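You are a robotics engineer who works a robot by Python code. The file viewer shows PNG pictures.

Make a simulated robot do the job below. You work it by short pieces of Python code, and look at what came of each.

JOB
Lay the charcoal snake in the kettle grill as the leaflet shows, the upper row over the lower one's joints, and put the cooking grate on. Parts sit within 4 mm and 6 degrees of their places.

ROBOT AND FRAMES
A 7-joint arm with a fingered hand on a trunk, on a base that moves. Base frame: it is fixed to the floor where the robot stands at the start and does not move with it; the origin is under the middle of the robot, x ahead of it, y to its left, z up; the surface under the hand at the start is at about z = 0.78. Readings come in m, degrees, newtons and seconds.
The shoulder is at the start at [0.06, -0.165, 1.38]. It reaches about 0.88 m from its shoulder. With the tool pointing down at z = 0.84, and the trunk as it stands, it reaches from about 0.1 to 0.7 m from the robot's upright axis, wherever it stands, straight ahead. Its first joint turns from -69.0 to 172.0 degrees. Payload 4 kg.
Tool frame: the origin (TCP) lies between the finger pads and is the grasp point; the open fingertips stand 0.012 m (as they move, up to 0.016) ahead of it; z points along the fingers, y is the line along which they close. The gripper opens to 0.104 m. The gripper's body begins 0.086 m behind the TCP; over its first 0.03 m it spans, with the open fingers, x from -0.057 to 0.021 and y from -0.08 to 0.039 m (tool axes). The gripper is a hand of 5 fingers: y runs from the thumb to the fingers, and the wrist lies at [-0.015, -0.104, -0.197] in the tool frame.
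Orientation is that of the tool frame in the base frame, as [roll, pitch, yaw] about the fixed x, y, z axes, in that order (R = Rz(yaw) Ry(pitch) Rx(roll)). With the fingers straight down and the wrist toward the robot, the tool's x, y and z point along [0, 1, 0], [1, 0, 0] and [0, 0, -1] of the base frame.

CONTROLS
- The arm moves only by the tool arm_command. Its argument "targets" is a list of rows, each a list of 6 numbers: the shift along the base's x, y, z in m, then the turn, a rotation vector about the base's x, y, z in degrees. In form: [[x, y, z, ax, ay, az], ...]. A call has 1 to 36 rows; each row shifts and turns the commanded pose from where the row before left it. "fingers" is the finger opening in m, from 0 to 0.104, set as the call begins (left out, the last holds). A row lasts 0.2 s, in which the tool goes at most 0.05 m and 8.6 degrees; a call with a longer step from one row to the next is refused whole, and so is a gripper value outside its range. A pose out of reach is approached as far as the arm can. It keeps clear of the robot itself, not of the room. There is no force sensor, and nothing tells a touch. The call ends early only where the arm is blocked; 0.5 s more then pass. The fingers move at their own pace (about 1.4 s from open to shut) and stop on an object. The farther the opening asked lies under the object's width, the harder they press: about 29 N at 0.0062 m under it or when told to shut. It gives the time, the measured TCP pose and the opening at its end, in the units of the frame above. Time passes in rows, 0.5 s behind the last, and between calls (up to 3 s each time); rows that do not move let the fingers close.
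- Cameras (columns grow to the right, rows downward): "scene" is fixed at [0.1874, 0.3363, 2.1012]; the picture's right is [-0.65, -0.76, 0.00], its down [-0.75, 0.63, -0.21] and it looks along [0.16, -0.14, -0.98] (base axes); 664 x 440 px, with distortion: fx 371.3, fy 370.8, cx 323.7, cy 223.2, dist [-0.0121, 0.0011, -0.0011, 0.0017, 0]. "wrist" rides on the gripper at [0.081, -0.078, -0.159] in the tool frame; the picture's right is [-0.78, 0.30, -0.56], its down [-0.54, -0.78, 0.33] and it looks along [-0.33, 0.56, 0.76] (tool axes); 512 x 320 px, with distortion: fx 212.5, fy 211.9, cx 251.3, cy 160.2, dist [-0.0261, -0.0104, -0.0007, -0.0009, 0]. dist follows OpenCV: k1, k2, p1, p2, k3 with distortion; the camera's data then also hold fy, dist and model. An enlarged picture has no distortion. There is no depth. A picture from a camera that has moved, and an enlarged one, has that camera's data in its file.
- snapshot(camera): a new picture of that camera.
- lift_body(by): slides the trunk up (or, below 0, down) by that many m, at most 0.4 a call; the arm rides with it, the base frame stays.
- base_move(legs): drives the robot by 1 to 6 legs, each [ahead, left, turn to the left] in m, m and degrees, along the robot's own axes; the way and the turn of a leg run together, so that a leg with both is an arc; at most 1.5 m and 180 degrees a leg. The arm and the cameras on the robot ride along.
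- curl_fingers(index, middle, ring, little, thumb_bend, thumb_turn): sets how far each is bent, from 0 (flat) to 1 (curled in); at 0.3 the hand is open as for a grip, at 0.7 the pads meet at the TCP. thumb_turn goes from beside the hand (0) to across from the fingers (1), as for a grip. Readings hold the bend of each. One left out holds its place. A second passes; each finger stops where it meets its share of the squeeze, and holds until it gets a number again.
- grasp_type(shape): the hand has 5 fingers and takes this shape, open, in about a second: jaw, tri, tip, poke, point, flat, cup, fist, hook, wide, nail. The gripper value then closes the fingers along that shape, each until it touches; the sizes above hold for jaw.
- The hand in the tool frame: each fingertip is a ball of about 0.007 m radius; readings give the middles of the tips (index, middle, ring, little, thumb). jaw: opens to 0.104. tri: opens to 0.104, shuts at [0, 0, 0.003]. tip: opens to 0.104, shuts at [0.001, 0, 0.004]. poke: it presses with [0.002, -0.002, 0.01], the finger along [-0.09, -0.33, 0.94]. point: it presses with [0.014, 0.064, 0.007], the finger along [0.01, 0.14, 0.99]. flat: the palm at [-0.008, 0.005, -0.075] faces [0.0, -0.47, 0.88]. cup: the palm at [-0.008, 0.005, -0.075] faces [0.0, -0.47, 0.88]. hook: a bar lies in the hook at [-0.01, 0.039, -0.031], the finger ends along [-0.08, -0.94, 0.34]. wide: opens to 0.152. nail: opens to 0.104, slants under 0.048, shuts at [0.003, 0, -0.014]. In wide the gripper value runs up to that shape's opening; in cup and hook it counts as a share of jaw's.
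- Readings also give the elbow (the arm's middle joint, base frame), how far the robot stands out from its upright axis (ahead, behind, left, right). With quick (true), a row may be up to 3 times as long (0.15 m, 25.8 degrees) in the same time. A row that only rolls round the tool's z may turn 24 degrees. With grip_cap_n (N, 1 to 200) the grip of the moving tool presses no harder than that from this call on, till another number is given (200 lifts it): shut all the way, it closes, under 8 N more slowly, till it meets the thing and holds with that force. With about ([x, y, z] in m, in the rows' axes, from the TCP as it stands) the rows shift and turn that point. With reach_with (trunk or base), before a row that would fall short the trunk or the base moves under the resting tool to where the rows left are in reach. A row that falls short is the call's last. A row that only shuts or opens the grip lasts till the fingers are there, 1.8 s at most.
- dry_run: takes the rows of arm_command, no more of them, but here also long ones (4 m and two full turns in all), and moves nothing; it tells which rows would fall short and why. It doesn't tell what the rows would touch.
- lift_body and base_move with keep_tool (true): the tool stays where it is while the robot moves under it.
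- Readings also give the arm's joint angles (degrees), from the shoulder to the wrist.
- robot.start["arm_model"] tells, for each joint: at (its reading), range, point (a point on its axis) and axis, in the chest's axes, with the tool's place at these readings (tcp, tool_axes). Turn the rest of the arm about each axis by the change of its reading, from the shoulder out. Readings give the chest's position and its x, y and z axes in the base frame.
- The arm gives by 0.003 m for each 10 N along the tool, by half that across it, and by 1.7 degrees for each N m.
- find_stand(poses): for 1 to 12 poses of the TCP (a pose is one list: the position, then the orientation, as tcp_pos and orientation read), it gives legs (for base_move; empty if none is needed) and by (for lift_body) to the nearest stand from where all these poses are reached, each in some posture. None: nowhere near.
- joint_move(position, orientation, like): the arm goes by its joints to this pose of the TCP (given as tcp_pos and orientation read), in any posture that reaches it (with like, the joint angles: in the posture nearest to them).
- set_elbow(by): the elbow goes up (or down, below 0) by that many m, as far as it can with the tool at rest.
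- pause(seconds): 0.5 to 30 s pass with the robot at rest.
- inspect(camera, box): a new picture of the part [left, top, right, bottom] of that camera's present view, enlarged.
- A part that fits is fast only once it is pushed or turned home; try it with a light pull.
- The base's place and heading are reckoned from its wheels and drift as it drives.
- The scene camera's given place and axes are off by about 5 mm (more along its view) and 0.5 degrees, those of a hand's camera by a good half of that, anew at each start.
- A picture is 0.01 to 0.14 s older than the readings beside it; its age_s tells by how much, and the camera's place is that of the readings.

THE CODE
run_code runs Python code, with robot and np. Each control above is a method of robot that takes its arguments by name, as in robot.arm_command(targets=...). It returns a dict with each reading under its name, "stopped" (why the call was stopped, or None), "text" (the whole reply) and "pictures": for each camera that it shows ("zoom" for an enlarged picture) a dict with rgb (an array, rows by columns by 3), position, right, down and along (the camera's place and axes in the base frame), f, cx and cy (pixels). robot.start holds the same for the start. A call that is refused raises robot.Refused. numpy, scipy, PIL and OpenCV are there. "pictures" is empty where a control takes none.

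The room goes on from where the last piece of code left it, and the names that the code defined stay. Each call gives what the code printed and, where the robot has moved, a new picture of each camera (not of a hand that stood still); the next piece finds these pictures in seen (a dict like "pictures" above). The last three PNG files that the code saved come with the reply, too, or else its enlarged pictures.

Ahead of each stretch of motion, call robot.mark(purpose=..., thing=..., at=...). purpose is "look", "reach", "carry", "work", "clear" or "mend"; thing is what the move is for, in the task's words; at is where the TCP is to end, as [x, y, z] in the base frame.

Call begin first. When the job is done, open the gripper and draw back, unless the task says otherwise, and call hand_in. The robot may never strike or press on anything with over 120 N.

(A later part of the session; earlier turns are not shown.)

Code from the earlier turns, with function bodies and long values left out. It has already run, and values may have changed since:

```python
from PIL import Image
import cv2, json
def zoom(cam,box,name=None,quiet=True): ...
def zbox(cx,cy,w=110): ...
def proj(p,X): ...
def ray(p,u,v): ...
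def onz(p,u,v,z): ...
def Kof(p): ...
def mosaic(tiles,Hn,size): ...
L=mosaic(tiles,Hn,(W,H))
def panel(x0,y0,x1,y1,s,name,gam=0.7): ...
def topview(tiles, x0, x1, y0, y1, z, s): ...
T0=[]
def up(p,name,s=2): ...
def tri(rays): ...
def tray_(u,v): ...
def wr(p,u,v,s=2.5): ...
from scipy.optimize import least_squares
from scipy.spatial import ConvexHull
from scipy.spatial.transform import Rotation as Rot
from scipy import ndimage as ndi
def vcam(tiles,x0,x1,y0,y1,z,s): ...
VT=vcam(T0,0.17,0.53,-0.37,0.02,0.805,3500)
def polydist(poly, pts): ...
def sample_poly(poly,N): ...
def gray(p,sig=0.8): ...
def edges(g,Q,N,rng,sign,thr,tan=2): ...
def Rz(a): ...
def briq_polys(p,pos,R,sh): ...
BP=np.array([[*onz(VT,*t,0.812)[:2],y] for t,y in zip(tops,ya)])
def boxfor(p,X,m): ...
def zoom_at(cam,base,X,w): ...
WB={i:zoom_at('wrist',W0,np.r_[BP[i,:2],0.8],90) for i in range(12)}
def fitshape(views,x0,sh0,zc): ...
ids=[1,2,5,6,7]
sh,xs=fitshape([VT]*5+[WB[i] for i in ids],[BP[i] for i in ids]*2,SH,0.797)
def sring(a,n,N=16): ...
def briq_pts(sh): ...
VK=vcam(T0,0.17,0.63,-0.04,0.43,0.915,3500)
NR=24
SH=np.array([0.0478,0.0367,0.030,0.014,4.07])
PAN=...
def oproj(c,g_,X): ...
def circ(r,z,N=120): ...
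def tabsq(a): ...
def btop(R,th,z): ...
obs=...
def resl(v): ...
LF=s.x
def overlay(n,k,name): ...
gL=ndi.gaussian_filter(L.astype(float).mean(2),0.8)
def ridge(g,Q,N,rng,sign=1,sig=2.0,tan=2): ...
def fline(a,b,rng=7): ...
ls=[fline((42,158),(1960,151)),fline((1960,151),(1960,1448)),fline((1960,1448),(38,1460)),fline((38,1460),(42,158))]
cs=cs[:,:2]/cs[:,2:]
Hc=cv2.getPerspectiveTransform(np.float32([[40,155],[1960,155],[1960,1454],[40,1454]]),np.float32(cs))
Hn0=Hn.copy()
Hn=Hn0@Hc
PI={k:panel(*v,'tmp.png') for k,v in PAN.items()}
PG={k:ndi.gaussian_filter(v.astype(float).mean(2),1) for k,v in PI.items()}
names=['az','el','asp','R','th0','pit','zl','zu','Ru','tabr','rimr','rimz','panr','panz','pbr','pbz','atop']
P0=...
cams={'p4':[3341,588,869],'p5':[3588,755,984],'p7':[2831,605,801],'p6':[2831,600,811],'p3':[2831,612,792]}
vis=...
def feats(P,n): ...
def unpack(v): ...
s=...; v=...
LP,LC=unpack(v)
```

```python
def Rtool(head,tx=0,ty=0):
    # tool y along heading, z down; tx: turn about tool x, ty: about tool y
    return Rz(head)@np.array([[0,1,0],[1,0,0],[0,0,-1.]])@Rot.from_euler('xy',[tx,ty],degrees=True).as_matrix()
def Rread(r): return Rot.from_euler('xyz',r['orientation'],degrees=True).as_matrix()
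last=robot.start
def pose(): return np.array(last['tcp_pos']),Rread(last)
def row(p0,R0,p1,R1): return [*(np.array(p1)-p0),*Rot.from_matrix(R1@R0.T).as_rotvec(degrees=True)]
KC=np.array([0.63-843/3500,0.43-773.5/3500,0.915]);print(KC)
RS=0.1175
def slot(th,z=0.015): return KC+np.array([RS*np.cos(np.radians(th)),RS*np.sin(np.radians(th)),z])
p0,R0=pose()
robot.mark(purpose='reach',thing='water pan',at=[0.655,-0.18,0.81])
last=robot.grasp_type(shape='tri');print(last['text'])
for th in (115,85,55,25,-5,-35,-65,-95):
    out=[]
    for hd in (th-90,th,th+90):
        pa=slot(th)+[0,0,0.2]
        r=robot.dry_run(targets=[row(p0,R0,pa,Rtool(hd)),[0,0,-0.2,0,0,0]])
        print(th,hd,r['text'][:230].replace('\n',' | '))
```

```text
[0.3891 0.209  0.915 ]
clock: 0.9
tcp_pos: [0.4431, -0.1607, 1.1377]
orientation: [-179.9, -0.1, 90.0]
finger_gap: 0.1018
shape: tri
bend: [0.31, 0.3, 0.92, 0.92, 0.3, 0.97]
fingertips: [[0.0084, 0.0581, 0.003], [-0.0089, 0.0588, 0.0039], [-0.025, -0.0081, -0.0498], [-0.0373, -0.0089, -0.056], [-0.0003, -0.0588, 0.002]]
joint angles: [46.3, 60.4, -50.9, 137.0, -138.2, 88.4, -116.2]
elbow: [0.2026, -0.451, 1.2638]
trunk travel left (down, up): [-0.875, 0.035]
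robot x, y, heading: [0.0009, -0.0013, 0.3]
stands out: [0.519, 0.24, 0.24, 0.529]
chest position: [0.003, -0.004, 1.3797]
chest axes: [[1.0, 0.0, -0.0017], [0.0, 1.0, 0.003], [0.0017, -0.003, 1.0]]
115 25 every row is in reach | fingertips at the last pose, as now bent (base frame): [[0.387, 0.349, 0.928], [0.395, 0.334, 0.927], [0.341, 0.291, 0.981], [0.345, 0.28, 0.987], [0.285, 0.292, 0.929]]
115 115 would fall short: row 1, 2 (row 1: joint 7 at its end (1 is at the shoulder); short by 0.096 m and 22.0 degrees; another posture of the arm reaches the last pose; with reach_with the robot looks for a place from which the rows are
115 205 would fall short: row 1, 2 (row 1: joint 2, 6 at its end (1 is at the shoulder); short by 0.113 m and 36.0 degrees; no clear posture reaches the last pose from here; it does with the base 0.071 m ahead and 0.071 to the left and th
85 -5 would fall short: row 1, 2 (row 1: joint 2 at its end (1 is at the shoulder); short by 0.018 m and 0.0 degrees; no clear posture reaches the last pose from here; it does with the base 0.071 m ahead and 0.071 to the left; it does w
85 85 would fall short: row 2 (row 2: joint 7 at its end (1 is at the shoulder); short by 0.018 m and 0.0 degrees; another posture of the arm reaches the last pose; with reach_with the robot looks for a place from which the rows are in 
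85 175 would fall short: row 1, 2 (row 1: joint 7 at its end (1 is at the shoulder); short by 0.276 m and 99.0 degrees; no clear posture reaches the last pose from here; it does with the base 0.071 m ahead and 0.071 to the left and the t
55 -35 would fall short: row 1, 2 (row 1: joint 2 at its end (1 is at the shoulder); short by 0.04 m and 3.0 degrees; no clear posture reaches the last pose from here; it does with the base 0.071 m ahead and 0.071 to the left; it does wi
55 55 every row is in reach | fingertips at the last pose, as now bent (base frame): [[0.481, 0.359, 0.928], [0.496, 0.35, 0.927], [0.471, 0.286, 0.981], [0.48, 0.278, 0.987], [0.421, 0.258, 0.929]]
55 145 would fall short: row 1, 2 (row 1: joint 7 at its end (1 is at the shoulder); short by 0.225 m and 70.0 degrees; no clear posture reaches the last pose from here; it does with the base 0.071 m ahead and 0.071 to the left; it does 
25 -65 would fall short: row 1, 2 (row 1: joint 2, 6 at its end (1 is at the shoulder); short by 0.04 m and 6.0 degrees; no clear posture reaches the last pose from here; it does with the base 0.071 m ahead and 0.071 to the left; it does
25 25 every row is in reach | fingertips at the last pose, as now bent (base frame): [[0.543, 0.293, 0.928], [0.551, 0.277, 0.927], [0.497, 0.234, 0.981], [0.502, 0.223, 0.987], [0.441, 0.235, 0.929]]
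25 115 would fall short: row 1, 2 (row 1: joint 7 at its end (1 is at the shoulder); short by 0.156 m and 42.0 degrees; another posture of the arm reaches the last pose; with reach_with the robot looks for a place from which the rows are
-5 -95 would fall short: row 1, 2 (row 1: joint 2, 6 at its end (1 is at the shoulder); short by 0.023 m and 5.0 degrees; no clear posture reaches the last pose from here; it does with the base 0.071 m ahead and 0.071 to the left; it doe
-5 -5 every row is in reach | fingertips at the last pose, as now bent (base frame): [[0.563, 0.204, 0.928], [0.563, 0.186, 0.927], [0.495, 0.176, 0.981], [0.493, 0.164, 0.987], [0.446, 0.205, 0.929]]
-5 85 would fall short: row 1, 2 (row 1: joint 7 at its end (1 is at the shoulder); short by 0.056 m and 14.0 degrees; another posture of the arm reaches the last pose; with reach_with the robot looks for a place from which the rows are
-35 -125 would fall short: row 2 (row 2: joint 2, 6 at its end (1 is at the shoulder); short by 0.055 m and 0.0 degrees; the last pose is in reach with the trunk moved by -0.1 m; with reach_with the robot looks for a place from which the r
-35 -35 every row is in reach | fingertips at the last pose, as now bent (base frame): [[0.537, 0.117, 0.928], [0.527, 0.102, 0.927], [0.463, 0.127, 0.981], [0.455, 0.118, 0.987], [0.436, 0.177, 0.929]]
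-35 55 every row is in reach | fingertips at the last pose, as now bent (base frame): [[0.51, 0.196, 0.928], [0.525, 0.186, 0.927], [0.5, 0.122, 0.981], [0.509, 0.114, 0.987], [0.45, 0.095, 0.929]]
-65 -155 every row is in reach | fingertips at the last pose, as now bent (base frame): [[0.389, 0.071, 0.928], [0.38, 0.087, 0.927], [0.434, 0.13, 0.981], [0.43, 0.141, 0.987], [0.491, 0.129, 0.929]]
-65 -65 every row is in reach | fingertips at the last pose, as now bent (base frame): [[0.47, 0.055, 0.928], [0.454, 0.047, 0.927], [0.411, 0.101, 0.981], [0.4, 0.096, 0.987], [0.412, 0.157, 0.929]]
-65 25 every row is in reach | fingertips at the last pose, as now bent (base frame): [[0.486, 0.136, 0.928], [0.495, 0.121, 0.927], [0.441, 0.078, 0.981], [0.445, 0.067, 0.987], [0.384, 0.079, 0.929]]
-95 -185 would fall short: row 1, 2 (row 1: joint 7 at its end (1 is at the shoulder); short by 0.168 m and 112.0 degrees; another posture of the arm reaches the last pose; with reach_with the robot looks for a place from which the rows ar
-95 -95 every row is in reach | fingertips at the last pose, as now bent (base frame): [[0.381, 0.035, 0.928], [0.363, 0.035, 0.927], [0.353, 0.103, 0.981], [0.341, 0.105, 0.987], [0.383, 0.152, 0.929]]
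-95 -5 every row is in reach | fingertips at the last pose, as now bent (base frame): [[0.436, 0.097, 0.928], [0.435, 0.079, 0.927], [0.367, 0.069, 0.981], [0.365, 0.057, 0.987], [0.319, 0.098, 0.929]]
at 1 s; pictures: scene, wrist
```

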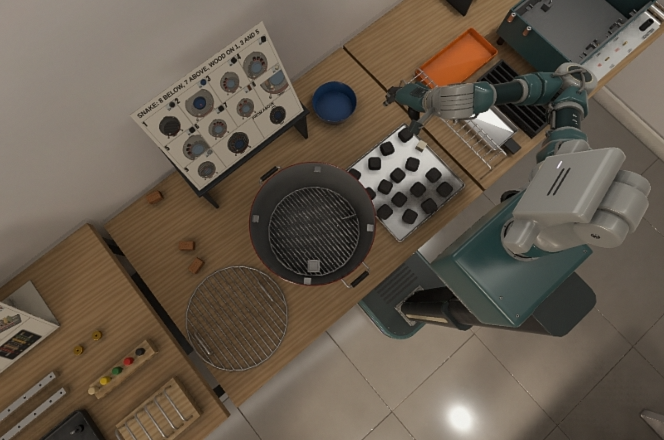

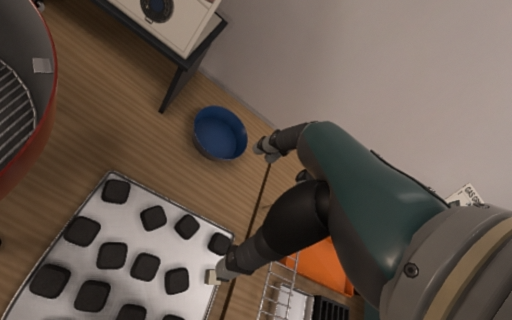

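```python
AM=robot.start['arm_model']
AX=np.array(AM['axis']);AX/=np.linalg.norm(AX,axis=1)[:,None];PT=np.array(AM['point']);Q0=np.array(AM['at']);QR=np.array(AM['range'])
TA=np.array(AM['tool_axes']).T;u_,_,vt_=np.linalg.svd(TA);TA=u_@vt_;TC=np.array(AM['tcp'])
def rodr(a,t):
    K=np.array([[0,-a[2],a[1]],[a[2],0,-a[0]],[-a[1],a[0],0]]);return np.eye(3)+np.sin(t)*K+(1-np.cos(t))*K@K
def fk(q,full=False):
    R=np.eye(3);t=np.zeros(3);ax=[];pt=[]
    for i in range(7):
        ax.append(R@AX[i]);pt.append(R@PT[i]+t)
        Ri=rodr(AX[i],np.radians(q[i]-Q0[i]));t=R@(PT[i]-Ri@PT[i])+t;R=R@Ri
    return (R@TC+t,R@TA,np.array(ax),np.array(pt)) if full else (R@TC+t,R@TA)
QM=QR.mean(1);QH=(QR[:,1]-QR[:,0])/2
def ik(p,R,q,it=60,null=True):
    q=q.copy()
    for k in range(it):
        pp,RR,ax,pt=fk(q,True);e=np.r_[p-pp,0.3*Rot.from_matrix(R@RR.T).as_rotvec()]
        J=np.r_[np.cross(ax,pp-pt).T,0.3*ax.T]
        Ji=J.T@np.linalg.inv(J@J.T+1e-4*np.eye(6));dq=Ji@e
        if null and k<it-8:
            u=(q-QM)/QH;dq+=(np.eye(7)-Ji@J)@(-0.25*u**7)
        m=np.abs(dq).max()
        if m>0.3:dq*=0.3/m
        q=np.clip(q+np.degrees(dq),QR[:,0],QR[:,1])
    pp,RR=fk(q);return q,np.linalg.norm(np.r_[p-pp,0.3*Rot.from_matrix(R@RR.T).as_rotvec()])
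def margin(q): return np.min(np.r_[q-QR[:,0],QR[:,1]-q])
def follow(chest,p,head,q0=Q0,byaw=0):
    Rb=Rz(byaw);p=Rb.T@(p-chest);head=head-byaw;q=q0;ps=TC
    for t in np.linspace(0,1,5)[1:]:
        q,e=ik(ps+(p-ps)*t,Rtool(head*t),q,14 if t<1 else 40)
    return q,e
for ch in ([0,0,1.38],[0,0.2,1.38],[0,0.3,1.38],[0,0.3,1.25],[0,0.4,1.3]):
    print('chest',ch);ch=np.array(ch)
    for th in (115,85,55,25,-5,-35,-65,-95):
        o=[]
        for hd in (th-90,th+90 if th<90 else None):
            if hd is None: continue
            q,e=follow(ch,slot(th),hd);o.append(f'{hd:5d}: e{e*1000:4.0f} m{margin(q):3.0f} q{np.round(q).astype(int)} elb{np.round(fk(q,True)[3][3]+ch,2)}')
        print(th,' || '.join(o))
```

```text
chest [0, 0, 1.38]
115    25: e   0 m  3 q[  65  -20 -116   82 -151   72  -82] elb[ 0.34 -0.03  1.24]
85    -5: e  64 m  0 q[  59  -23 -110   60 -148   83  -71] elb[ 0.32 -0.01  1.22] ||   175: e 806 m  4 q[  59  -16  -79   19  -79  102 -168] elb[ 0.34 -0.05  1.22]
55   -35: e 161 m  0 q[  58  -23 -105   40 -142   91  -59] elb[ 0.32 -0.01  1.22] ||   145: e 663 m  1 q[  62  -16  -75   19  -79   81 -171] elb[ 0.34 -0.05  1.23]
25   -65: e 252 m  0 q[  60  -23 -106   16 -130   94  -48] elb[ 0.32 -0.01  1.22] ||   115: e 552 m  0 q[  62  -23  -73    9  -80   66 -172] elb[ 0.33 -0.01  1.24]
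-5   -95: e 244 m  0 q[  59  -23 -105    2 -118   97  -39] elb[ 0.32 -0.01  1.22] ||    85: e 223 m  0 q[  64    4  -94   62  -90   40 -172] elb[ 0.36 -0.16  1.23]
-35  -125: e 113 m  0 q[  63  -23 -102   10 -103  105   -9] elb[ 0.33 -0.01  1.24] ||    55: e   0 m 28 q[  72   15 -112   88 -136   33 -135] elb[ 0.37 -0.23  1.27]
-65  -155: e   0 m 13 q[  69  -10 -107   46  -76   98   32] elb[ 0.37 -0.08  1.26] ||    25: e   0 m  5 q[  68   18 -112  104 -159   61  -92] elb[ 0.36 -0.25  1.25]
-95  -185: e   0 m 29 q[  66    6 -100   71  -74   83   67] elb[ 0.37 -0.18  1.24] ||    -5: e   0 m 16 q[  77    3 -127  109 -148   84  -47] elb[ 0.39 -0.16  1.29]
chest [0, 0.2, 1.38]
115    25: e   0 m  0 q[  73    9 -125  115 -164   73  -72] elb[ 0.38 -0.    1.27]
85    -5: e   0 m 19 q[  77   -1 -125  102 -145   82  -51] elb[0.39 0.06 1.29] ||   175: e 785 m  0 q[  60  -23  -84   11  -90   91 -172] elb[0.32 0.19 1.23]
55   -35: e   0 m 20 q[  76   -3 -120   87 -131   88  -40] elb[0.38 0.08 1.29] ||   145: e 681 m  0 q[  62  -18  -74   11  -85   85 -172] elb[0.34 0.16 1.24]
25   -65: e   0 m 20 q[  75   -3 -117   74 -117   93  -28] elb[0.38 0.07 1.28] ||   115: e 485 m  0 q[  55    9  -68   53  -89   73 -172] elb[0.34 0.   1.19]
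-5   -95: e   0 m 19 q[  75    1 -116   66 -103   96  -13] elb[0.38 0.05 1.29] ||    85: e 307 m  0 q[  55   31  -79   79  -89   50 -172] elb[ 0.31 -0.12  1.21]
-35  -125: e   0 m 18 q[  76    9 -115   67  -89   97    6] elb[0.38 0.   1.29] ||    55: e   0 m 22 q[  81   41 -125  100 -130   17 -148] elb[ 0.32 -0.17  1.33]
-65  -155: e   0 m 22 q[  74   22 -110   75  -80   93   29] elb[ 0.37 -0.07  1.28] ||    25: e   0 m  6 q[  36   53  -75  115 -158   50 -130] elb[ 0.19 -0.22  1.21]
-95  -185: e   0 m 30 q[  66   35 -101   89  -77   85   56] elb[ 0.32 -0.14  1.26] ||    -5: e  55 m  0 q[  66   47 -119  126 -164   76  -69] elb[ 0.27 -0.2   1.27]
chest [0, 0.3, 1.38]
115    25: e  68 m  0 q[  59   35 -114  126 -164   70  -91] elb[ 0.3  -0.04  1.23]
85    -5: e   0 m  9 q[  76   16 -127  115 -155   81  -53] elb[0.38 0.06 1.29] ||   175: e 682 m  0 q[  57    1  -83   56  -88   93 -172] elb[0.34 0.15 1.2 ]
55   -35: e   0 m 25 q[  78   12 -122  101 -138   87  -39] elb[0.38 0.08 1.3 ] ||   145: e 626 m  0 q[  57    6  -71   46  -88   88 -172] elb[0.35 0.12 1.2 ]
25   -65: e   0 m 24 q[  77   13 -119   88 -122   91  -27] elb[0.38 0.08 1.3 ] ||   115: e 518 m  0 q[  52   19  -62   57  -89   79 -172] elb[0.32 0.04 1.19]
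-5   -95: e   0 m 21 q[  77   16 -116   79 -108   94  -15] elb[0.38 0.06 1.3 ] ||    85: e 378 m  0 q[  46   38  -62   77  -89   60 -172] elb[ 0.27 -0.06  1.2 ]
-35  -125: e   0 m 20 q[  76   23 -114   75  -95   95    1] elb[0.37 0.02 1.3 ] ||    55: e 126 m  0 q[  81   54 -123   97  -91   14 -172] elb[ 0.27 -0.13  1.34]
-65  -155: e   0 m 21 q[  73   34 -109   79  -85   94   21] elb[ 0.34 -0.04  1.29] ||    25: e   0 m 15 q[  34   67  -72  113 -149   36 -139] elb[ 0.15 -0.17  1.26]
-95  -185: e   0 m 27 q[  66   47 -100   89  -79   88   45] elb[ 0.28 -0.1   1.28] ||    -5: e  63 m  0 q[  11   65  -55  126 -164   62 -103] elb[ 0.1  -0.16  1.23]
chest [0, 0.3, 1.25]
115    25: e   0 m  3 q[  72   38 -104  141 -155   82  -95] elb[ 0.32 -0.05  1.16]
85    -5: e   0 m 15 q[  92   20 -118  129 -139   87  -56] elb[0.38 0.04 1.25] ||   175: e 586 m  0 q[  59    6  -68   78  -87  110 -172] elb[0.35 0.12 1.08]
55   -35: e   0 m 25 q[  96   14 -119  114 -121   90  -39] elb[0.39 0.07 1.28] ||   145: e 521 m  0 q[  59   13  -60   71  -88  102 -172] elb[0.35 0.08 1.09]
25   -65: e   0 m 21 q[  97   15 -120  101 -106   94  -27] elb[0.39 0.07 1.28] ||   115: e 427 m  0 q[  56   26  -54   77  -88   90 -172] elb[0.32 0.01 1.09]
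-5   -95: e   0 m 18 q[  97   19 -121   92  -93   97  -13] elb[0.38 0.05 1.28] ||    85: e 303 m  0 q[  53   44  -56   92  -88   71 -172] elb[ 0.27 -0.09  1.1 ]
-35  -125: e   0 m 16 q[  96   27 -120   89  -81   99    3] elb[0.37 0.   1.27] ||    55: e 112 m  0 q[  77   65  -96  110  -93   39 -172] elb[ 0.21 -0.16  1.21]
-65  -155: e   0 m 16 q[  94   39 -117   92  -71   99   25] elb[ 0.33 -0.06  1.26] ||    25: e   0 m 17 q[  54   76  -75  127 -131   47 -143] elb[ 0.14 -0.19  1.2 ]
-95  -185: e   0 m 21 q[  87   53 -107  102  -66   94   51] elb[ 0.28 -0.12  1.23] ||    -5: e   0 m  2 q[  35   77  -63  142 -154   71 -102] elb[ 0.12 -0.19  1.18]
chest [0, 0.4, 1.3]
115    25: e   0 m  0 q[  29   60  -69  141 -164   67 -124] elb[ 0.15 -0.05  1.14]
85    -5: e   0 m  5 q[  73   45 -111  132 -159   84  -74] elb[0.3  0.01 1.22] ||   175: e 639 m  0 q[  57   20  -72   82  -88  105 -172] elb[0.33 0.14 1.13]
55   -35: e   0 m 24 q[  84   34 -118  119 -140   90  -48] elb[0.35 0.06 1.26] ||   145: e 589 m  0 q[  56   23  -60   69  -88  101 -172] elb[0.33 0.12 1.13]
25   -65: e   0 m 22 q[  87   32 -117  105 -123   93  -33] elb[0.36 0.08 1.28] ||   115: e 511 m  0 q[  52   32  -51   68  -88   92 -172] elb[0.3  0.07 1.13]
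-5   -95: e   0 m 19 q[  88   34 -117   94 -108   96  -20] elb[0.35 0.07 1.28] ||    85: e 402 m  0 q[  43   46  -43   80  -88   77 -172] elb[0.24 0.   1.13]
-35  -125: e   0 m 17 q[  87   39 -117   87  -95   98   -6] elb[0.33 0.04 1.28] ||    55: e 256 m  0 q[  37   67  -52   97  -86   50 -172] elb[ 0.16 -0.07  1.19]
-65  -155: e   0 m 16 q[  85   49 -114   87  -83   99   13] elb[ 0.29 -0.    1.27] ||    25: e   0 m  8 q[  49   84  -79  114 -118   28 -164] elb[ 0.1  -0.1   1.27]
-95  -185: e   0 m 20 q[  79   61 -105   93  -75   95   36] elb[ 0.23 -0.05  1.26] ||    -5: e   0 m  5 q[  23   91  -62  130 -159   44 -101] elb[ 0.07 -0.1   1.29]
at 1 s; pictures: none, as the robot has not moved
```

```python
b1=zoom('scene',[300,150,664,400]);Image.fromarray(cv2.resize((255*np.clip(b1['rgb']/200.,0,1)**0.6).astype(np.uint8),None,fx=2,fy=2,interpolation=cv2.INTER_CUBIC)).save('base.png')
b2=zoom('scene',[150,280,400,440]);Image.fromarray(cv2.resize((255*np.clip(b2['rgb']/200.,0,1)**0.6).astype(np.uint8),None,fx=2,fy=2,interpolation=cv2.INTER_CUBIC)).save('base2.png')
def headrange(ch,p,lo=-200,hi=130,st=10):
    ok={}
    for d in (1,-1):
        q,e=follow(ch,p,-30)
        for hd in range(-30,hi if d>0 else lo,d*st):
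            q,e=ik(p-ch,Rtool(hd),q,25);ok[hd]=e<0.001 and margin(q)>2
    return ''.join('#' if ok[h] else '.' for h in sorted(ok))
print(' '*32+''.join('|' if h%90==0 else ' ' for h in range(-190,130,10)))
for ch in ([0,0.12,1.38],[0,0.15,1.3],[0,0.2,1.3],[0,0.15,1.22],[0,0.2,1.22]):
    print(ch);ch=np.array(ch)
    for n,p in [('t far left',[.47,-.04,.8]),('t far right',[.47,-.29,.8]),('t near left',[.27,-.04,.8]),('t near right',[.215,-.265,.8]),('t near l2',[.225,-.1,.8]),('pan',[.66,-.16,.81]),('s115',slot(115)),('s115 up',slot(115,.18)),('s55',slot(55)),('s25up',slot(25,.18)),('s-5',slot(-5)),('s-95',slot(-95)),('s-95up',slot(-95,.18))]:
        print(f'{n:31s}',headrange(ch,np.array(p)))
```

```text
|        |        |        |   
[0, 0.12, 1.38]
t far left                      ################.....######.....
t far right                     ....##########...##########.....
t near left                     ###############.........#####...
t near right                    ###########.......########......
t near l2                       #############...........####....
pan                             .............#######............
s115                            #####..........###############..
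s115 up                         ######..........#############...
s55                             .............##############.....
s25up                           ###########################.....
s-5                             ##....#####################.....
s-95                            ###################....#####....
s-95up                          ###########################.....
[0, 0.15, 1.3]
t far left                      #################....####.......
t far right                     .###################............
t near left                     ##############.........####.....
t near right                    ###########............#........
t near l2                       #############..........###......
pan                             ..........##########............
s115                            ###########.##################..
s115 up                         #############################...
s55                             #####....##################.....
s25up                           ##########################......
s-5                             ##########################......
s-95                            ####################.######.....
s-95up                          #################.......##......
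[0, 0.2, 1.3]
t far left                      ################....####........
t far right                     ...################.............
t near left                     #############.........####......
t near right                    ###########..........###........
t near l2                       ############............#.......
pan                             ...........#########............
s115                            ##############################..
s115 up                         ############################....
s55                             ###########################.....
s25up                           ##########################......
s-5                             ##########################......
s-95                            ###################..#####......
s-95up                          ################........#.......
[0, 0.15, 1.22]
t far left                      ########################........
t far right                     ####################............
t near left                     ###############........##.......
t near right                    ###########......###########....
t near l2                       ############...........#######..
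pan                             ........#############...........
s115                            ##########...################...
s115 up                         ############################....
s55                             ###########################.....
s25up                           ###.....##################......
s-5                             ##########################......
s-95                            ###################...####......
s-95up                          ##################.....###......
[0, 0.2, 1.22]
t far left                      #######################.........
t far right                     ###################.............
t near left                     ##############..................
t near right                    ############...#############....
t near l2                       ############..........#######...
pan                             .........###########............
s115                            ##############################..
s115 up                         ############################....
s55                             ###########################.....
s25up                           ##########################......
s-5                             ##########################......
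s-95                            #################.....###.......
s-95up                          ################.......##.......
at 1 s; pictures: base.png, base2.png
```

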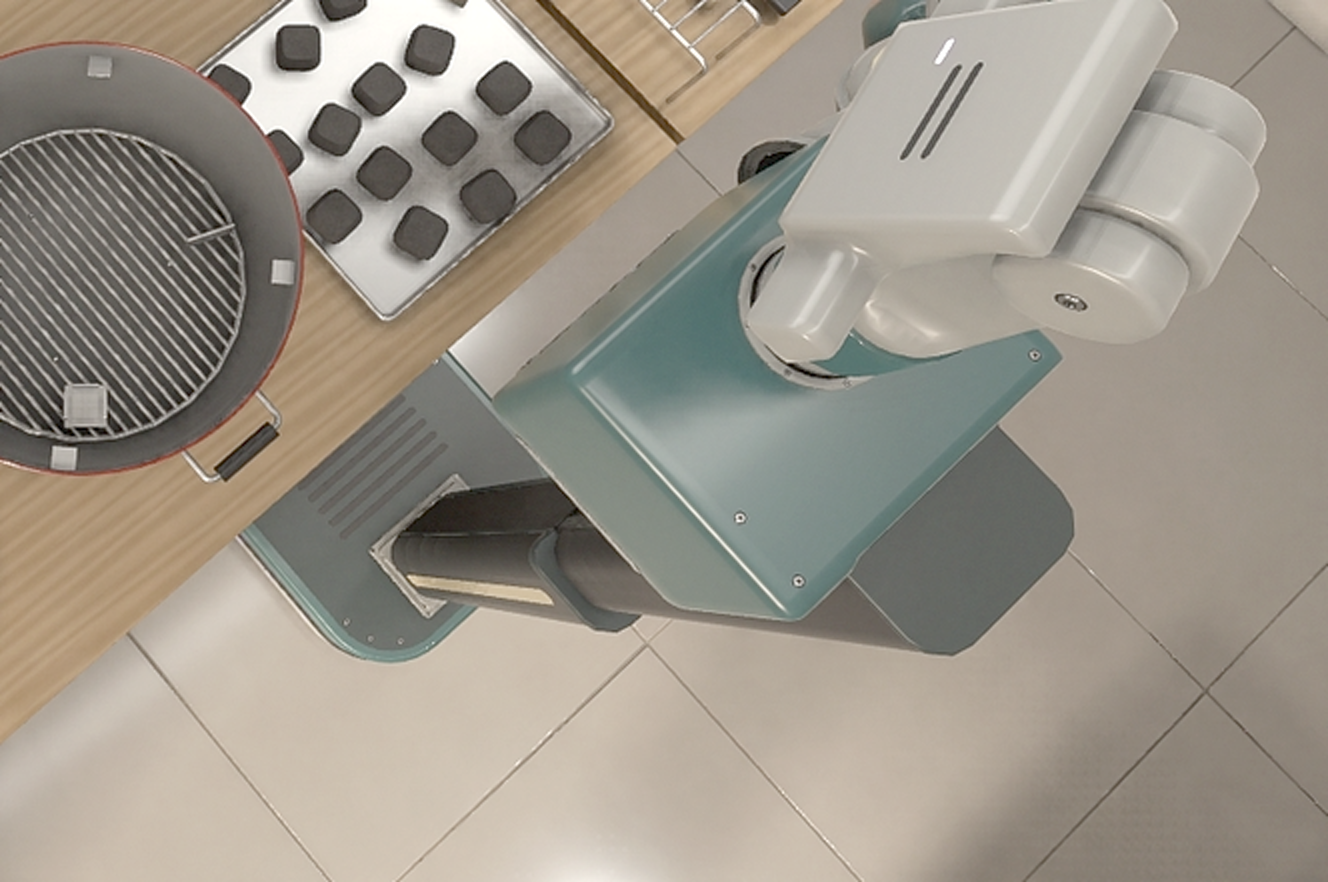

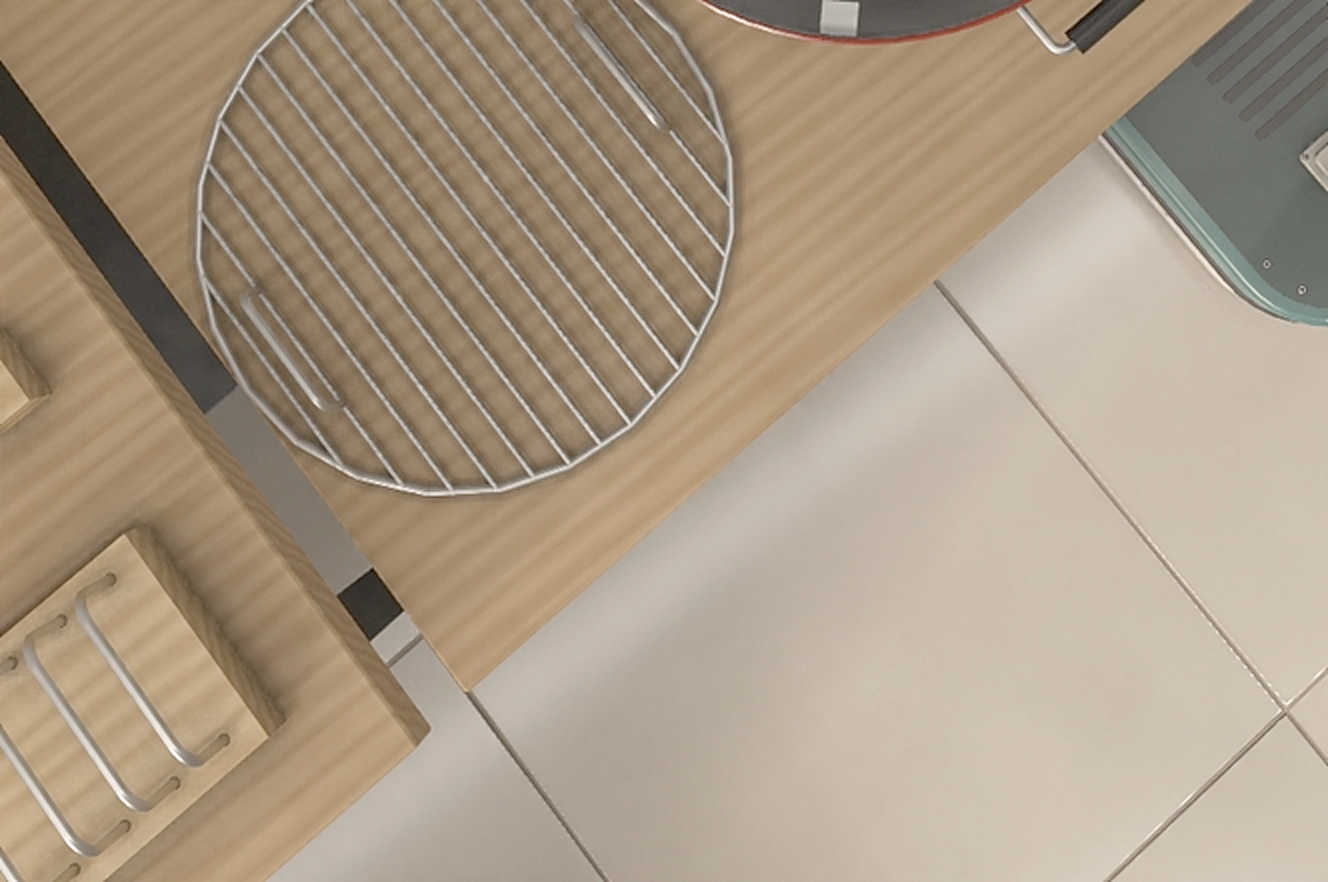

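```python
def fit_briq(views,x0,zc,rngs=(12,6,3),use_top=True,thr=5,mask=None):
    x=np.array(x0,float)
    for it,rng in enumerate(rngs):
        E=[]
        for p in views:
            sil,top=briq_polys(p,np.r_[x[:2],zc],Rz(x[2]),SH)
            Q,N=sample_poly(sil,120);e1,ok1,_=edges(gray(p),Q,N,rng,1,thr)
            Q,N=sample_poly(top,80);e2,ok2,_=edges(gray(p),Q,N,min(rng,4),-1,0.9)
            E.append((e1[ok1],e2[ok2] if (it and use_top) else e2[:0]))
        def res(v):
            r=[]
            for p,(e1,e2) in zip(views,E):
                sil,top=briq_polys(p,np.r_[v[:2],zc],Rz(v[2]),SH);r+=[polydist(sil,e1),polydist(top,e2)]
            return np.concatenate(r)
        s=least_squares(res,x,loss='cauchy',f_scale=1.0 if it else 3,x_scale=[1e-3,1e-3,1]);x=s.x
    return x,np.median(np.abs(s.fun)),len(s.fun)
BS=BP.copy()
for i in range(15):
    if i in (0,4): x,m,n=fit_briq([WB[i]],BP[i]+[0,.004,0],0.797,(25,12,6,3));x[1]-=.004
    else: x,m,n=fit_briq([VT],BP[i],0.797)
    BS[i]=x;print(i,x,round(m,2),n)
im=VT['rgb'].copy()
for i,x in enumerate(BS):
    for P in briq_polys(VT,np.r_[x[:2],.797],Rz(x[2]),SH):
        cv2.polylines(im,[np.round(P[ConvexHull(P).vertices]*8).astype(np.int32)],True,(255,0,0),1,cv2.LINE_AA,3)
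    cv2.putText(im,str(i),tuple(proj(VT,np.r_[x[:2],.81])[0].astype(int)),0,1,(255,255,0),2)
Image.fromarray(im).save('fit.png')
```

```text
0 [ 0.4703 -0.0476 18.1557] 0.55 186
1 [ 0.4573 -0.139  49.5463] 0.54 188
2 [  0.4715  -0.2142 -19.2008] 0.28 184
3 [ 0.4679 -0.3052 -3.4588] 0.72 162
4 [ 0.3814 -0.0414  1.5559] 0.27 173
5 [ 0.3645 -0.1076 21.2054] 0.49 199
6 [ 0.3675 -0.1732  3.4966] 0.47 193
7 [ 0.3648 -0.2445 31.6917] 0.52 195
8 [ 0.2949 -0.0438  2.5522] 0.49 154
9 [ 0.2957 -0.115   8.8941] 0.5 169
10 [ 0.2798 -0.1933  4.6103] 0.72 159
11 [ 0.283  -0.2754  0.564 ] 0.74 180
12 [ 0.2244 -0.1006 19.4485] 0.31 169
13 [ 0.208  -0.1807 -6.019 ] 0.49 133
14 [ 0.2171 -0.2685  4.1607] 1.19 166
at 1 s; pictures: fit.png
```

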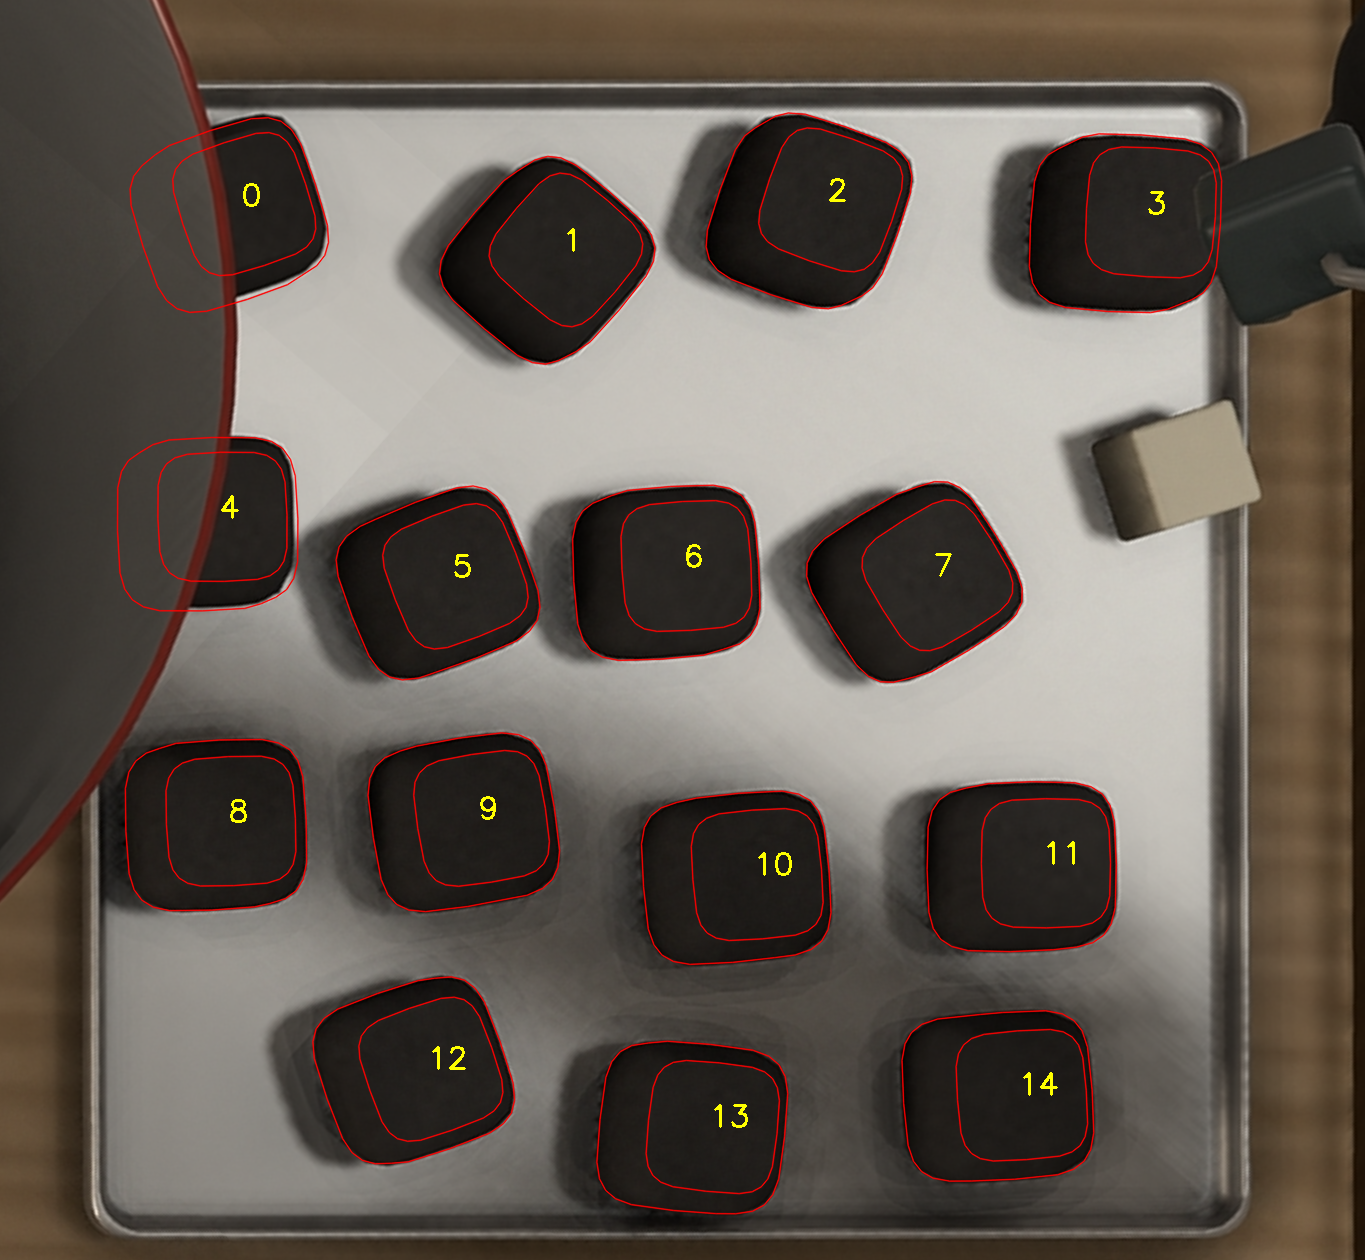

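```python
def chain(pts,rad,n=4):
    o=[]
    for k in range(len(pts)-1):
        for t in np.linspace(0,1,n,endpoint=False): o.append([*(np.array(pts[k])*(1-t)+np.array(pts[k+1])*t),rad[k]*(1-t)+rad[k+1]*t])
    return o+[[*pts[-1],rad[-1]]]
def hand_spheres(gap):
    y=gap/2+0.007
    S=[]
    S+=chain([[0,-y,.003],[0,-y*.6-.022,-.035],[-.003,-.042,-.07],[-.005,-.04,-.095]],[.007,.0105,.016,.016])
    for x in (.0085,-.009): S+=chain([[x,y,.0035],[x,.55*y+.03,-.03],[x,.028,-.078]],[.007,.009,.012])
    for x in (-.027,-.044): S+=chain([[x,.025,-.078],[x,.022,-.035],[x+.004,-.008,-.05]],[.012,.01,.008],3)
    for x in (.002,-.018,-.038): S+=chain([[x,.015,-.085],[x*.8-.003,-.045,-.125]],[.02,.026])
    S+=[[-.014,-.072,-.153,.045],[-.014,-.104,-.197,.058]]
    S+=chain([[.02,-.08,-.165],[.085,-.085,-.168]],[.012,.012])+[[.0855,-.0855,-.169,.025]]
    return np.array(S)
def draw_spheres(p,pos,R,S,name,s=2):
    im=cv2.resize(p['rgb'],None,fx=s,fy=s,interpolation=cv2.INTER_CUBIC);im=(255*np.clip(im/200.,0,1)**0.7).astype(np.uint8)
    X=S[:,:3]@R.T+pos;uv=(proj(p,X)+.5)*s-.5;z=(X-p['position'])@p['along']
    for (u,v),r,zz in zip(uv,S[:,3],z):
        if zz>0.06: cv2.circle(im,(int(u),int(v)),int(r*p['f']*s/zz),(255,255,0),1,cv2.LINE_AA)
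    Image.fromarray(im).save(name)
h1=zoom('scene',zbox(435,112,120));p0,R0=pose()
draw_spheres(h1,p0+[0,-.003,0],R0,hand_spheres(.102),'h1.png')
h2=zoom('wrist',[200,110,380,290]);draw_spheres(h2,p0,R0,hand_spheres(.102)[:45],'h2.png',2.5)
```

```text
at 1 s; pictures: h1.png, h2.png
```

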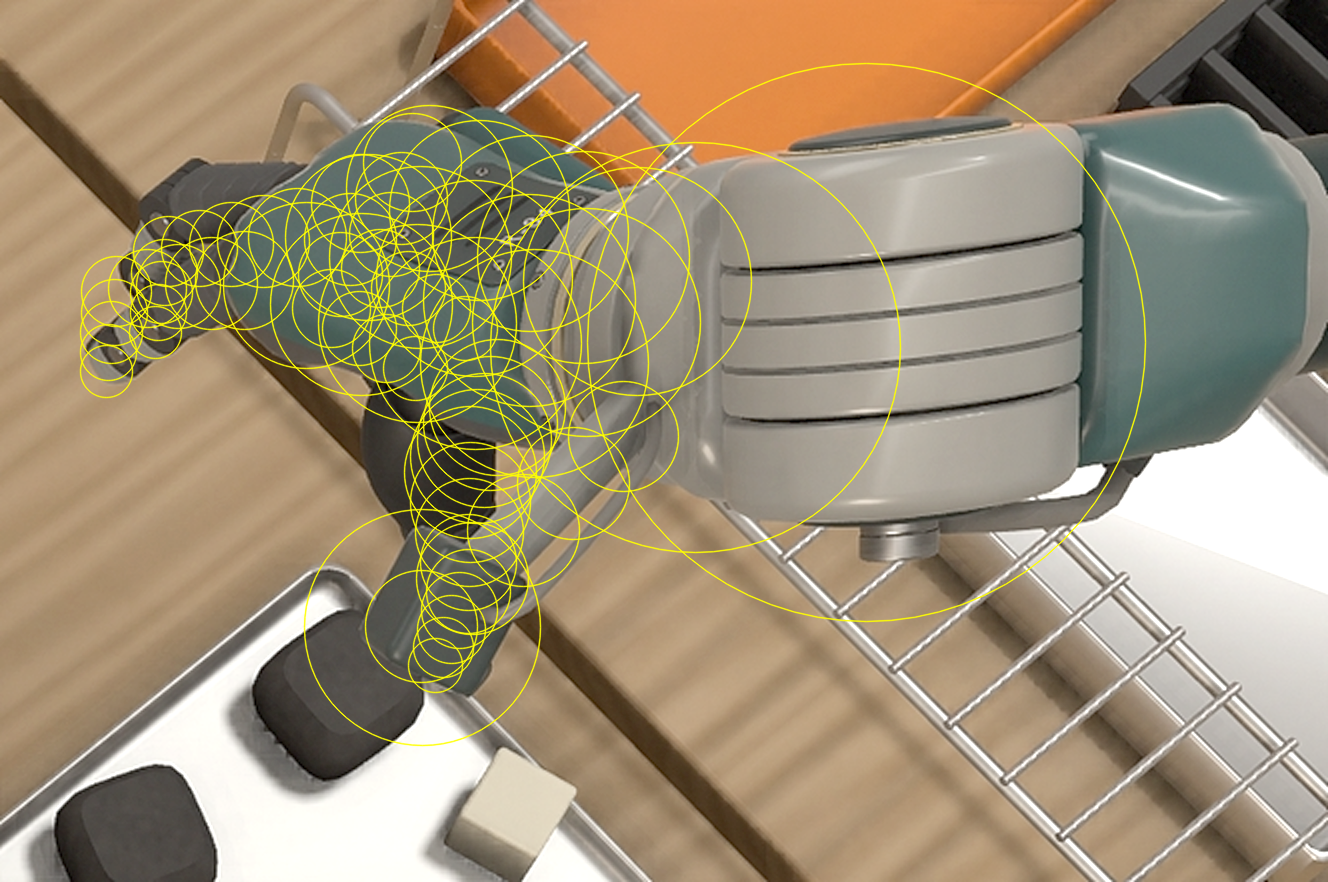

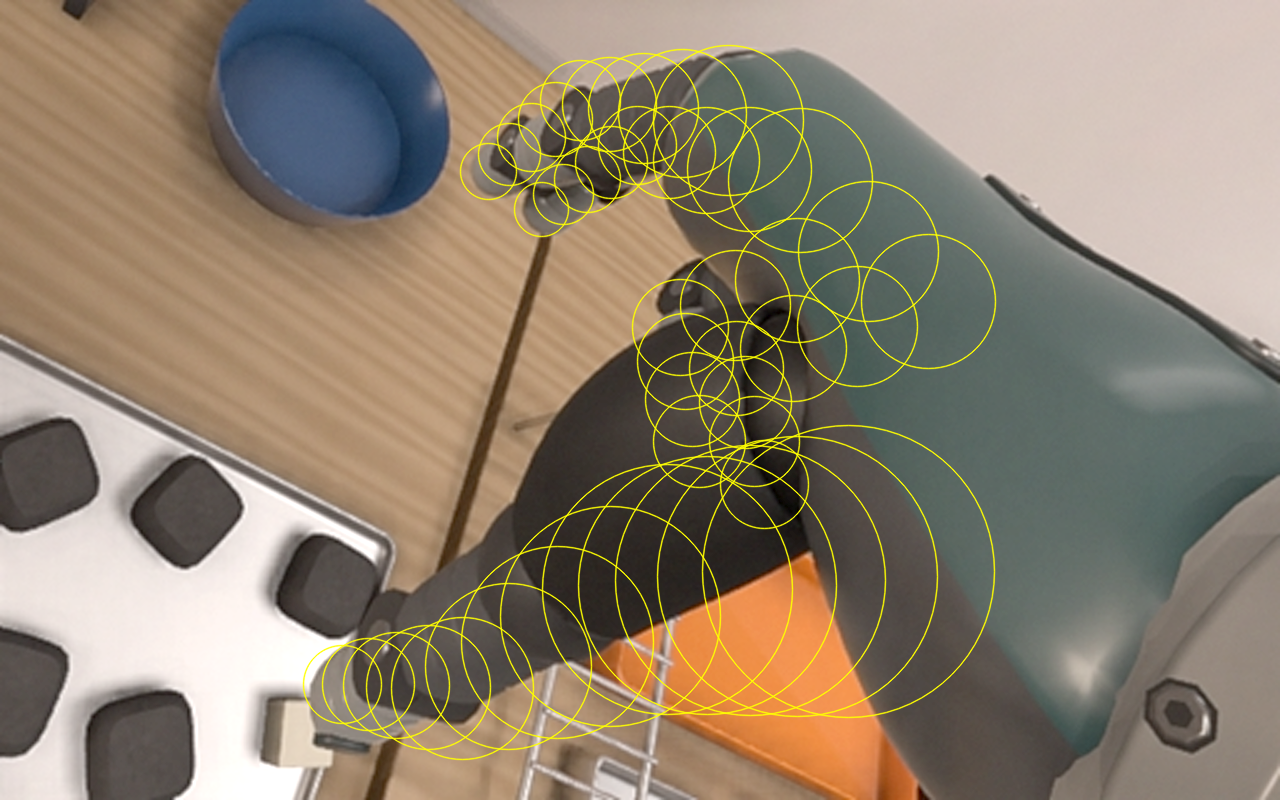

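```python
def hand_spheres(gap):
    y=gap/2+0.007
    S=[]
    S+=chain([[0,-y,.003],[0,-y*.75-.014,-.02],[0,-y*.35-.02,-.05],[-.002,-.025,-.08]],[.007,.009,.013,.018],3)
    for x in (.0085,-.009): S+=chain([[x,y,.0035],[x,.55*y+.03,-.03],[x,.028,-.078]],[.007,.009,.012])
    for x in (-.027,-.044): S+=chain([[x,.028,-.078],[x,.028,-.038],[x+.004,-.008,-.05]],[.013,.011,.008],3)
    for x in (.002,-.018,-.038): S+=chain([[x,.018,-.09],[x*.8-.003,-.045,-.125]],[.021,.027])
    S+=[[-.014,-.072,-.153,.042],[-.014,-.104,-.197,.056]]
    S+=chain([[.02,-.085,-.172],[.08,-.088,-.172]],[.01,.01])+[[.085,-.087,-.170,.023]]
    return np.array(S)
PROF=np.array([(0.0,-.08),(0.09,-.06),(0.13,-.03),(0.152,0),(0.176,.057),(0.184,.129)])
def segd(P,poly):
    d=np.full(len(P),9.)
    for a,b in zip(poly[:-1],poly[1:]):
        t=np.clip((P-a)@(b-a)/((b-a)@(b-a)),0,1);d=np.minimum(d,np.linalg.norm(P-a-t[:,None]*(b-a),axis=1))
    return d
def boxd(X,c,h,yaw=0):
    q=np.abs((X-c)@Rz(yaw))-h;return np.linalg.norm(np.maximum(q,0),axis=1)+np.minimum(q.max(1),0)
KY=0.0
def kettle_d(X):
    Y=X-KC;P=np.c_[np.hypot(Y[:,0],Y[:,1]),Y[:,2]]
    d=segd(P,PROF)-0.002
    for a in (45,135,-45,-135): d=np.minimum(d,boxd(Y,Rz(a+KY)@[.172,0,.107],np.array([.01,.01,.002]),a+KY))
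    for a in (0,180): d=np.minimum(d,boxd(Y,Rz(a+KY)@[.2,0,.095],np.array([.028,.045,.015]),a+KY))
    d=np.minimum(d,boxd(Y,np.array([.42,-.01,-.03]),np.array([.118,.228,.105])))
    d=np.minimum(d,boxd(Y,np.array([.43,-.01,.2]),np.array([.113,.22,.15])))
    return d
_H=ConvexHull(np.vstack(briq_pts(SH)));_BP=np.vstack(briq_pts(SH))
def _surf():
    rs=briq_pts(SH);o=[]
    for a,b in zip(rs[:-1],rs[1:]):
        for t in np.linspace(0,1,8):
            r=a*(1-t)+b*t;r2=np.roll(r,1,0)
            for u in np.linspace(0,1,8,endpoint=False): o.append(r*(1-u)+r2*u)
    return np.vstack(o)
from scipy.spatial import cKDTree
_T=cKDTree(_surf())
def briq_d(X,pos,yaw):
    Y=(X-pos)@Rz(yaw);m=(Y@_H.equations[:,:3].T+_H.equations[:,3]).max(1)
    top=(np.abs(Y[:,:2]).max(1)<0.015)
    return np.where((m<0)|top,m,_T.query(Y)[0])
def clear_kettle(p,R,gap,elbow=None):
    S=hand_spheres(gap);X=S[:,:3]@R.T+p;r=S[:,3]
    if elbow is not None:
        w=p+R@[-.014,-.104,-.197];F=np.array(chain([w,elbow],[.046,.05],6))[1:];X=np.r_[X,F[:,:3]];r=np.r_[r,F[:,3]]
    d=kettle_d(X)-r;return d.min(),int(d.argmin())
print(len(hand_spheres(.05)))
CH=np.array([0,0.17,1.28])
for i,x in enumerate(BS):
    o=[]
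    for k in (-2,-1,0,1):
        hd=x[2]+90*k;p=np.r_[x[:2],0.805];R=Rtool(hd)
        q,e=follow(CH,p,hd);el=fk(q,True)[3][3]+CH
        ck=min(clear_kettle(p+[0,0,dz],R,.06,el) for dz in np.arange(0,.25,.02))
        S=hand_spheres(.06);X=S[:,:3]@R.T+p
        nb=sorted([(round((briq_d(X,np.r_[y[:2],.797],y[2])-S[:,3]).min()*1000),j) for j,y in enumerate(BS) if j!=i])
        o.append(f'{hd:5.0f}: {"ok " if e<.001 else "NO "}m{margin(q):2.0f} ket {ck[0]*1000:3.0f}({ck[1]}) nb{[n for n in nb if n[0]<3]}')
    print(i,' | '.join(f'{t:44s}' for t in o))
```

```text
65
0  -162: ok m21 ket  24(53) nb[]               |   -72: ok m27 ket -45(58) nb[]               |    18: ok m14 ket  -3(64) nb[]               |   108: NO m 0 ket  25(23) nb[]              
1  -130: ok m22 ket  46(58) nb[]               |   -40: ok m 3 ket  26(64) nb[]               |    50: NO m 0 ket 124(14) nb[]               |   140: NO m 0 ket  85(70) nb[]              
2  -199: ok m19 ket 180(35) nb[]               |  -109: ok m27 ket  95(58) nb[]               |   -19: ok m 7 ket 107(64) nb[]               |    71: NO m 0 ket 189(14) nb[]              
3  -183: ok m 9 ket 160(70) nb[]               |   -93: ok m29 ket 174(58) nb[]               |    -3: ok m27 ket 215(64) nb[]               |    87: NO m 0 ket 225(70) nb[]              
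4  -178: ok m27 ket   5(55) nb[]               |   -88: ok m20 ket -43(57) nb[(-5, 5)]        |     2: NO m 0 ket -14(64) nb[]               |    92: NO m 0 ket   6(23) nb[(-1, 5)]       
5  -159: ok m23 ket  32(58) nb[(-1, 9)]        |   -69: ok m13 ket  -5(58) nb[(-3, 6)]        |    21: ok m12 ket  93(64) nb[(2, 9)]         |   111: NO m 0 ket  74(23) nb[(0, 6), (1, 4)]
6  -177: ok m24 ket 129(58) nb[]               |   -87: ok m21 ket  40(58) nb[(-4, 5), (0, 7)] |     3: ok m11 ket 115(64) nb[]               |    93: NO m 0 ket 137(23) nb[(-5, 5), (0, 7)]
7  -148: ok m22 ket 149(58) nb[]               |   -58: ok m 1 ket 126(64) nb[]               |    32: NO m 0 ket 225(14) nb[]               |   122: NO m 0 ket 208(35) nb[]              
8  -177: ok m30 ket  -8(58) nb[]               |   -87: ok m16 ket -55(58) nb[(1, 9)]         |     3: NO m 0 ket  44(64) nb[]               |    93: NO m 0 ket  26(23) nb[]              
9  -171: ok m27 ket  52(58) nb[(-1, 12), (0, 5)] |   -81: ok m15 ket  13(58) nb[]               |     9: ok m 4 ket 110(64) nb[(-1, 5)]        |    99: NO m 0 ket  93(23) nb[(1, 8)]        
10  -175: ok m27 ket 138(58) nb[(2, 13)]        |   -85: ok m10 ket  85(58) nb[]               |     5: NO m 0 ket 174(64) nb[]               |    95: NO m 0 ket 172(23) nb[]              
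11  -179: ok m26 ket 227(58) nb[(-3, 14)]       |   -89: ok m12 ket 157(58) nb[]               |     1: NO m 0 ket 236(64) nb[(-2, 14)]       |    91: NO m 0 ket 250(23) nb[]              
12  -161: ok m27 ket  29(58) nb[]               |   -71: NO m 0 ket  21(64) nb[]               |    19: NO m 0 ket 114(14) nb[(2, 9)]         |   109: NO m 0 ket 100(35) nb[]              
13  -186: ok m35 ket 152(58) nb[]               |   -96: ok m10 ket  97(58) nb[]               |    -6: NO m 0 ket 184(64) nb[(2, 10)]        |    84: NO m 0 ket 184(23) nb[]              
14  -176: ok m31 ket 219(58) nb[(-2, 11)]       |   -86: ok m 3 ket 180(58) nb[]               |     4: NO m 0 ket 270(64) nb[(-3, 11)]       |    94: NO m 0 ket 263(23) nb[]
at 1 s; pictures: none, as the robot has not moved
```

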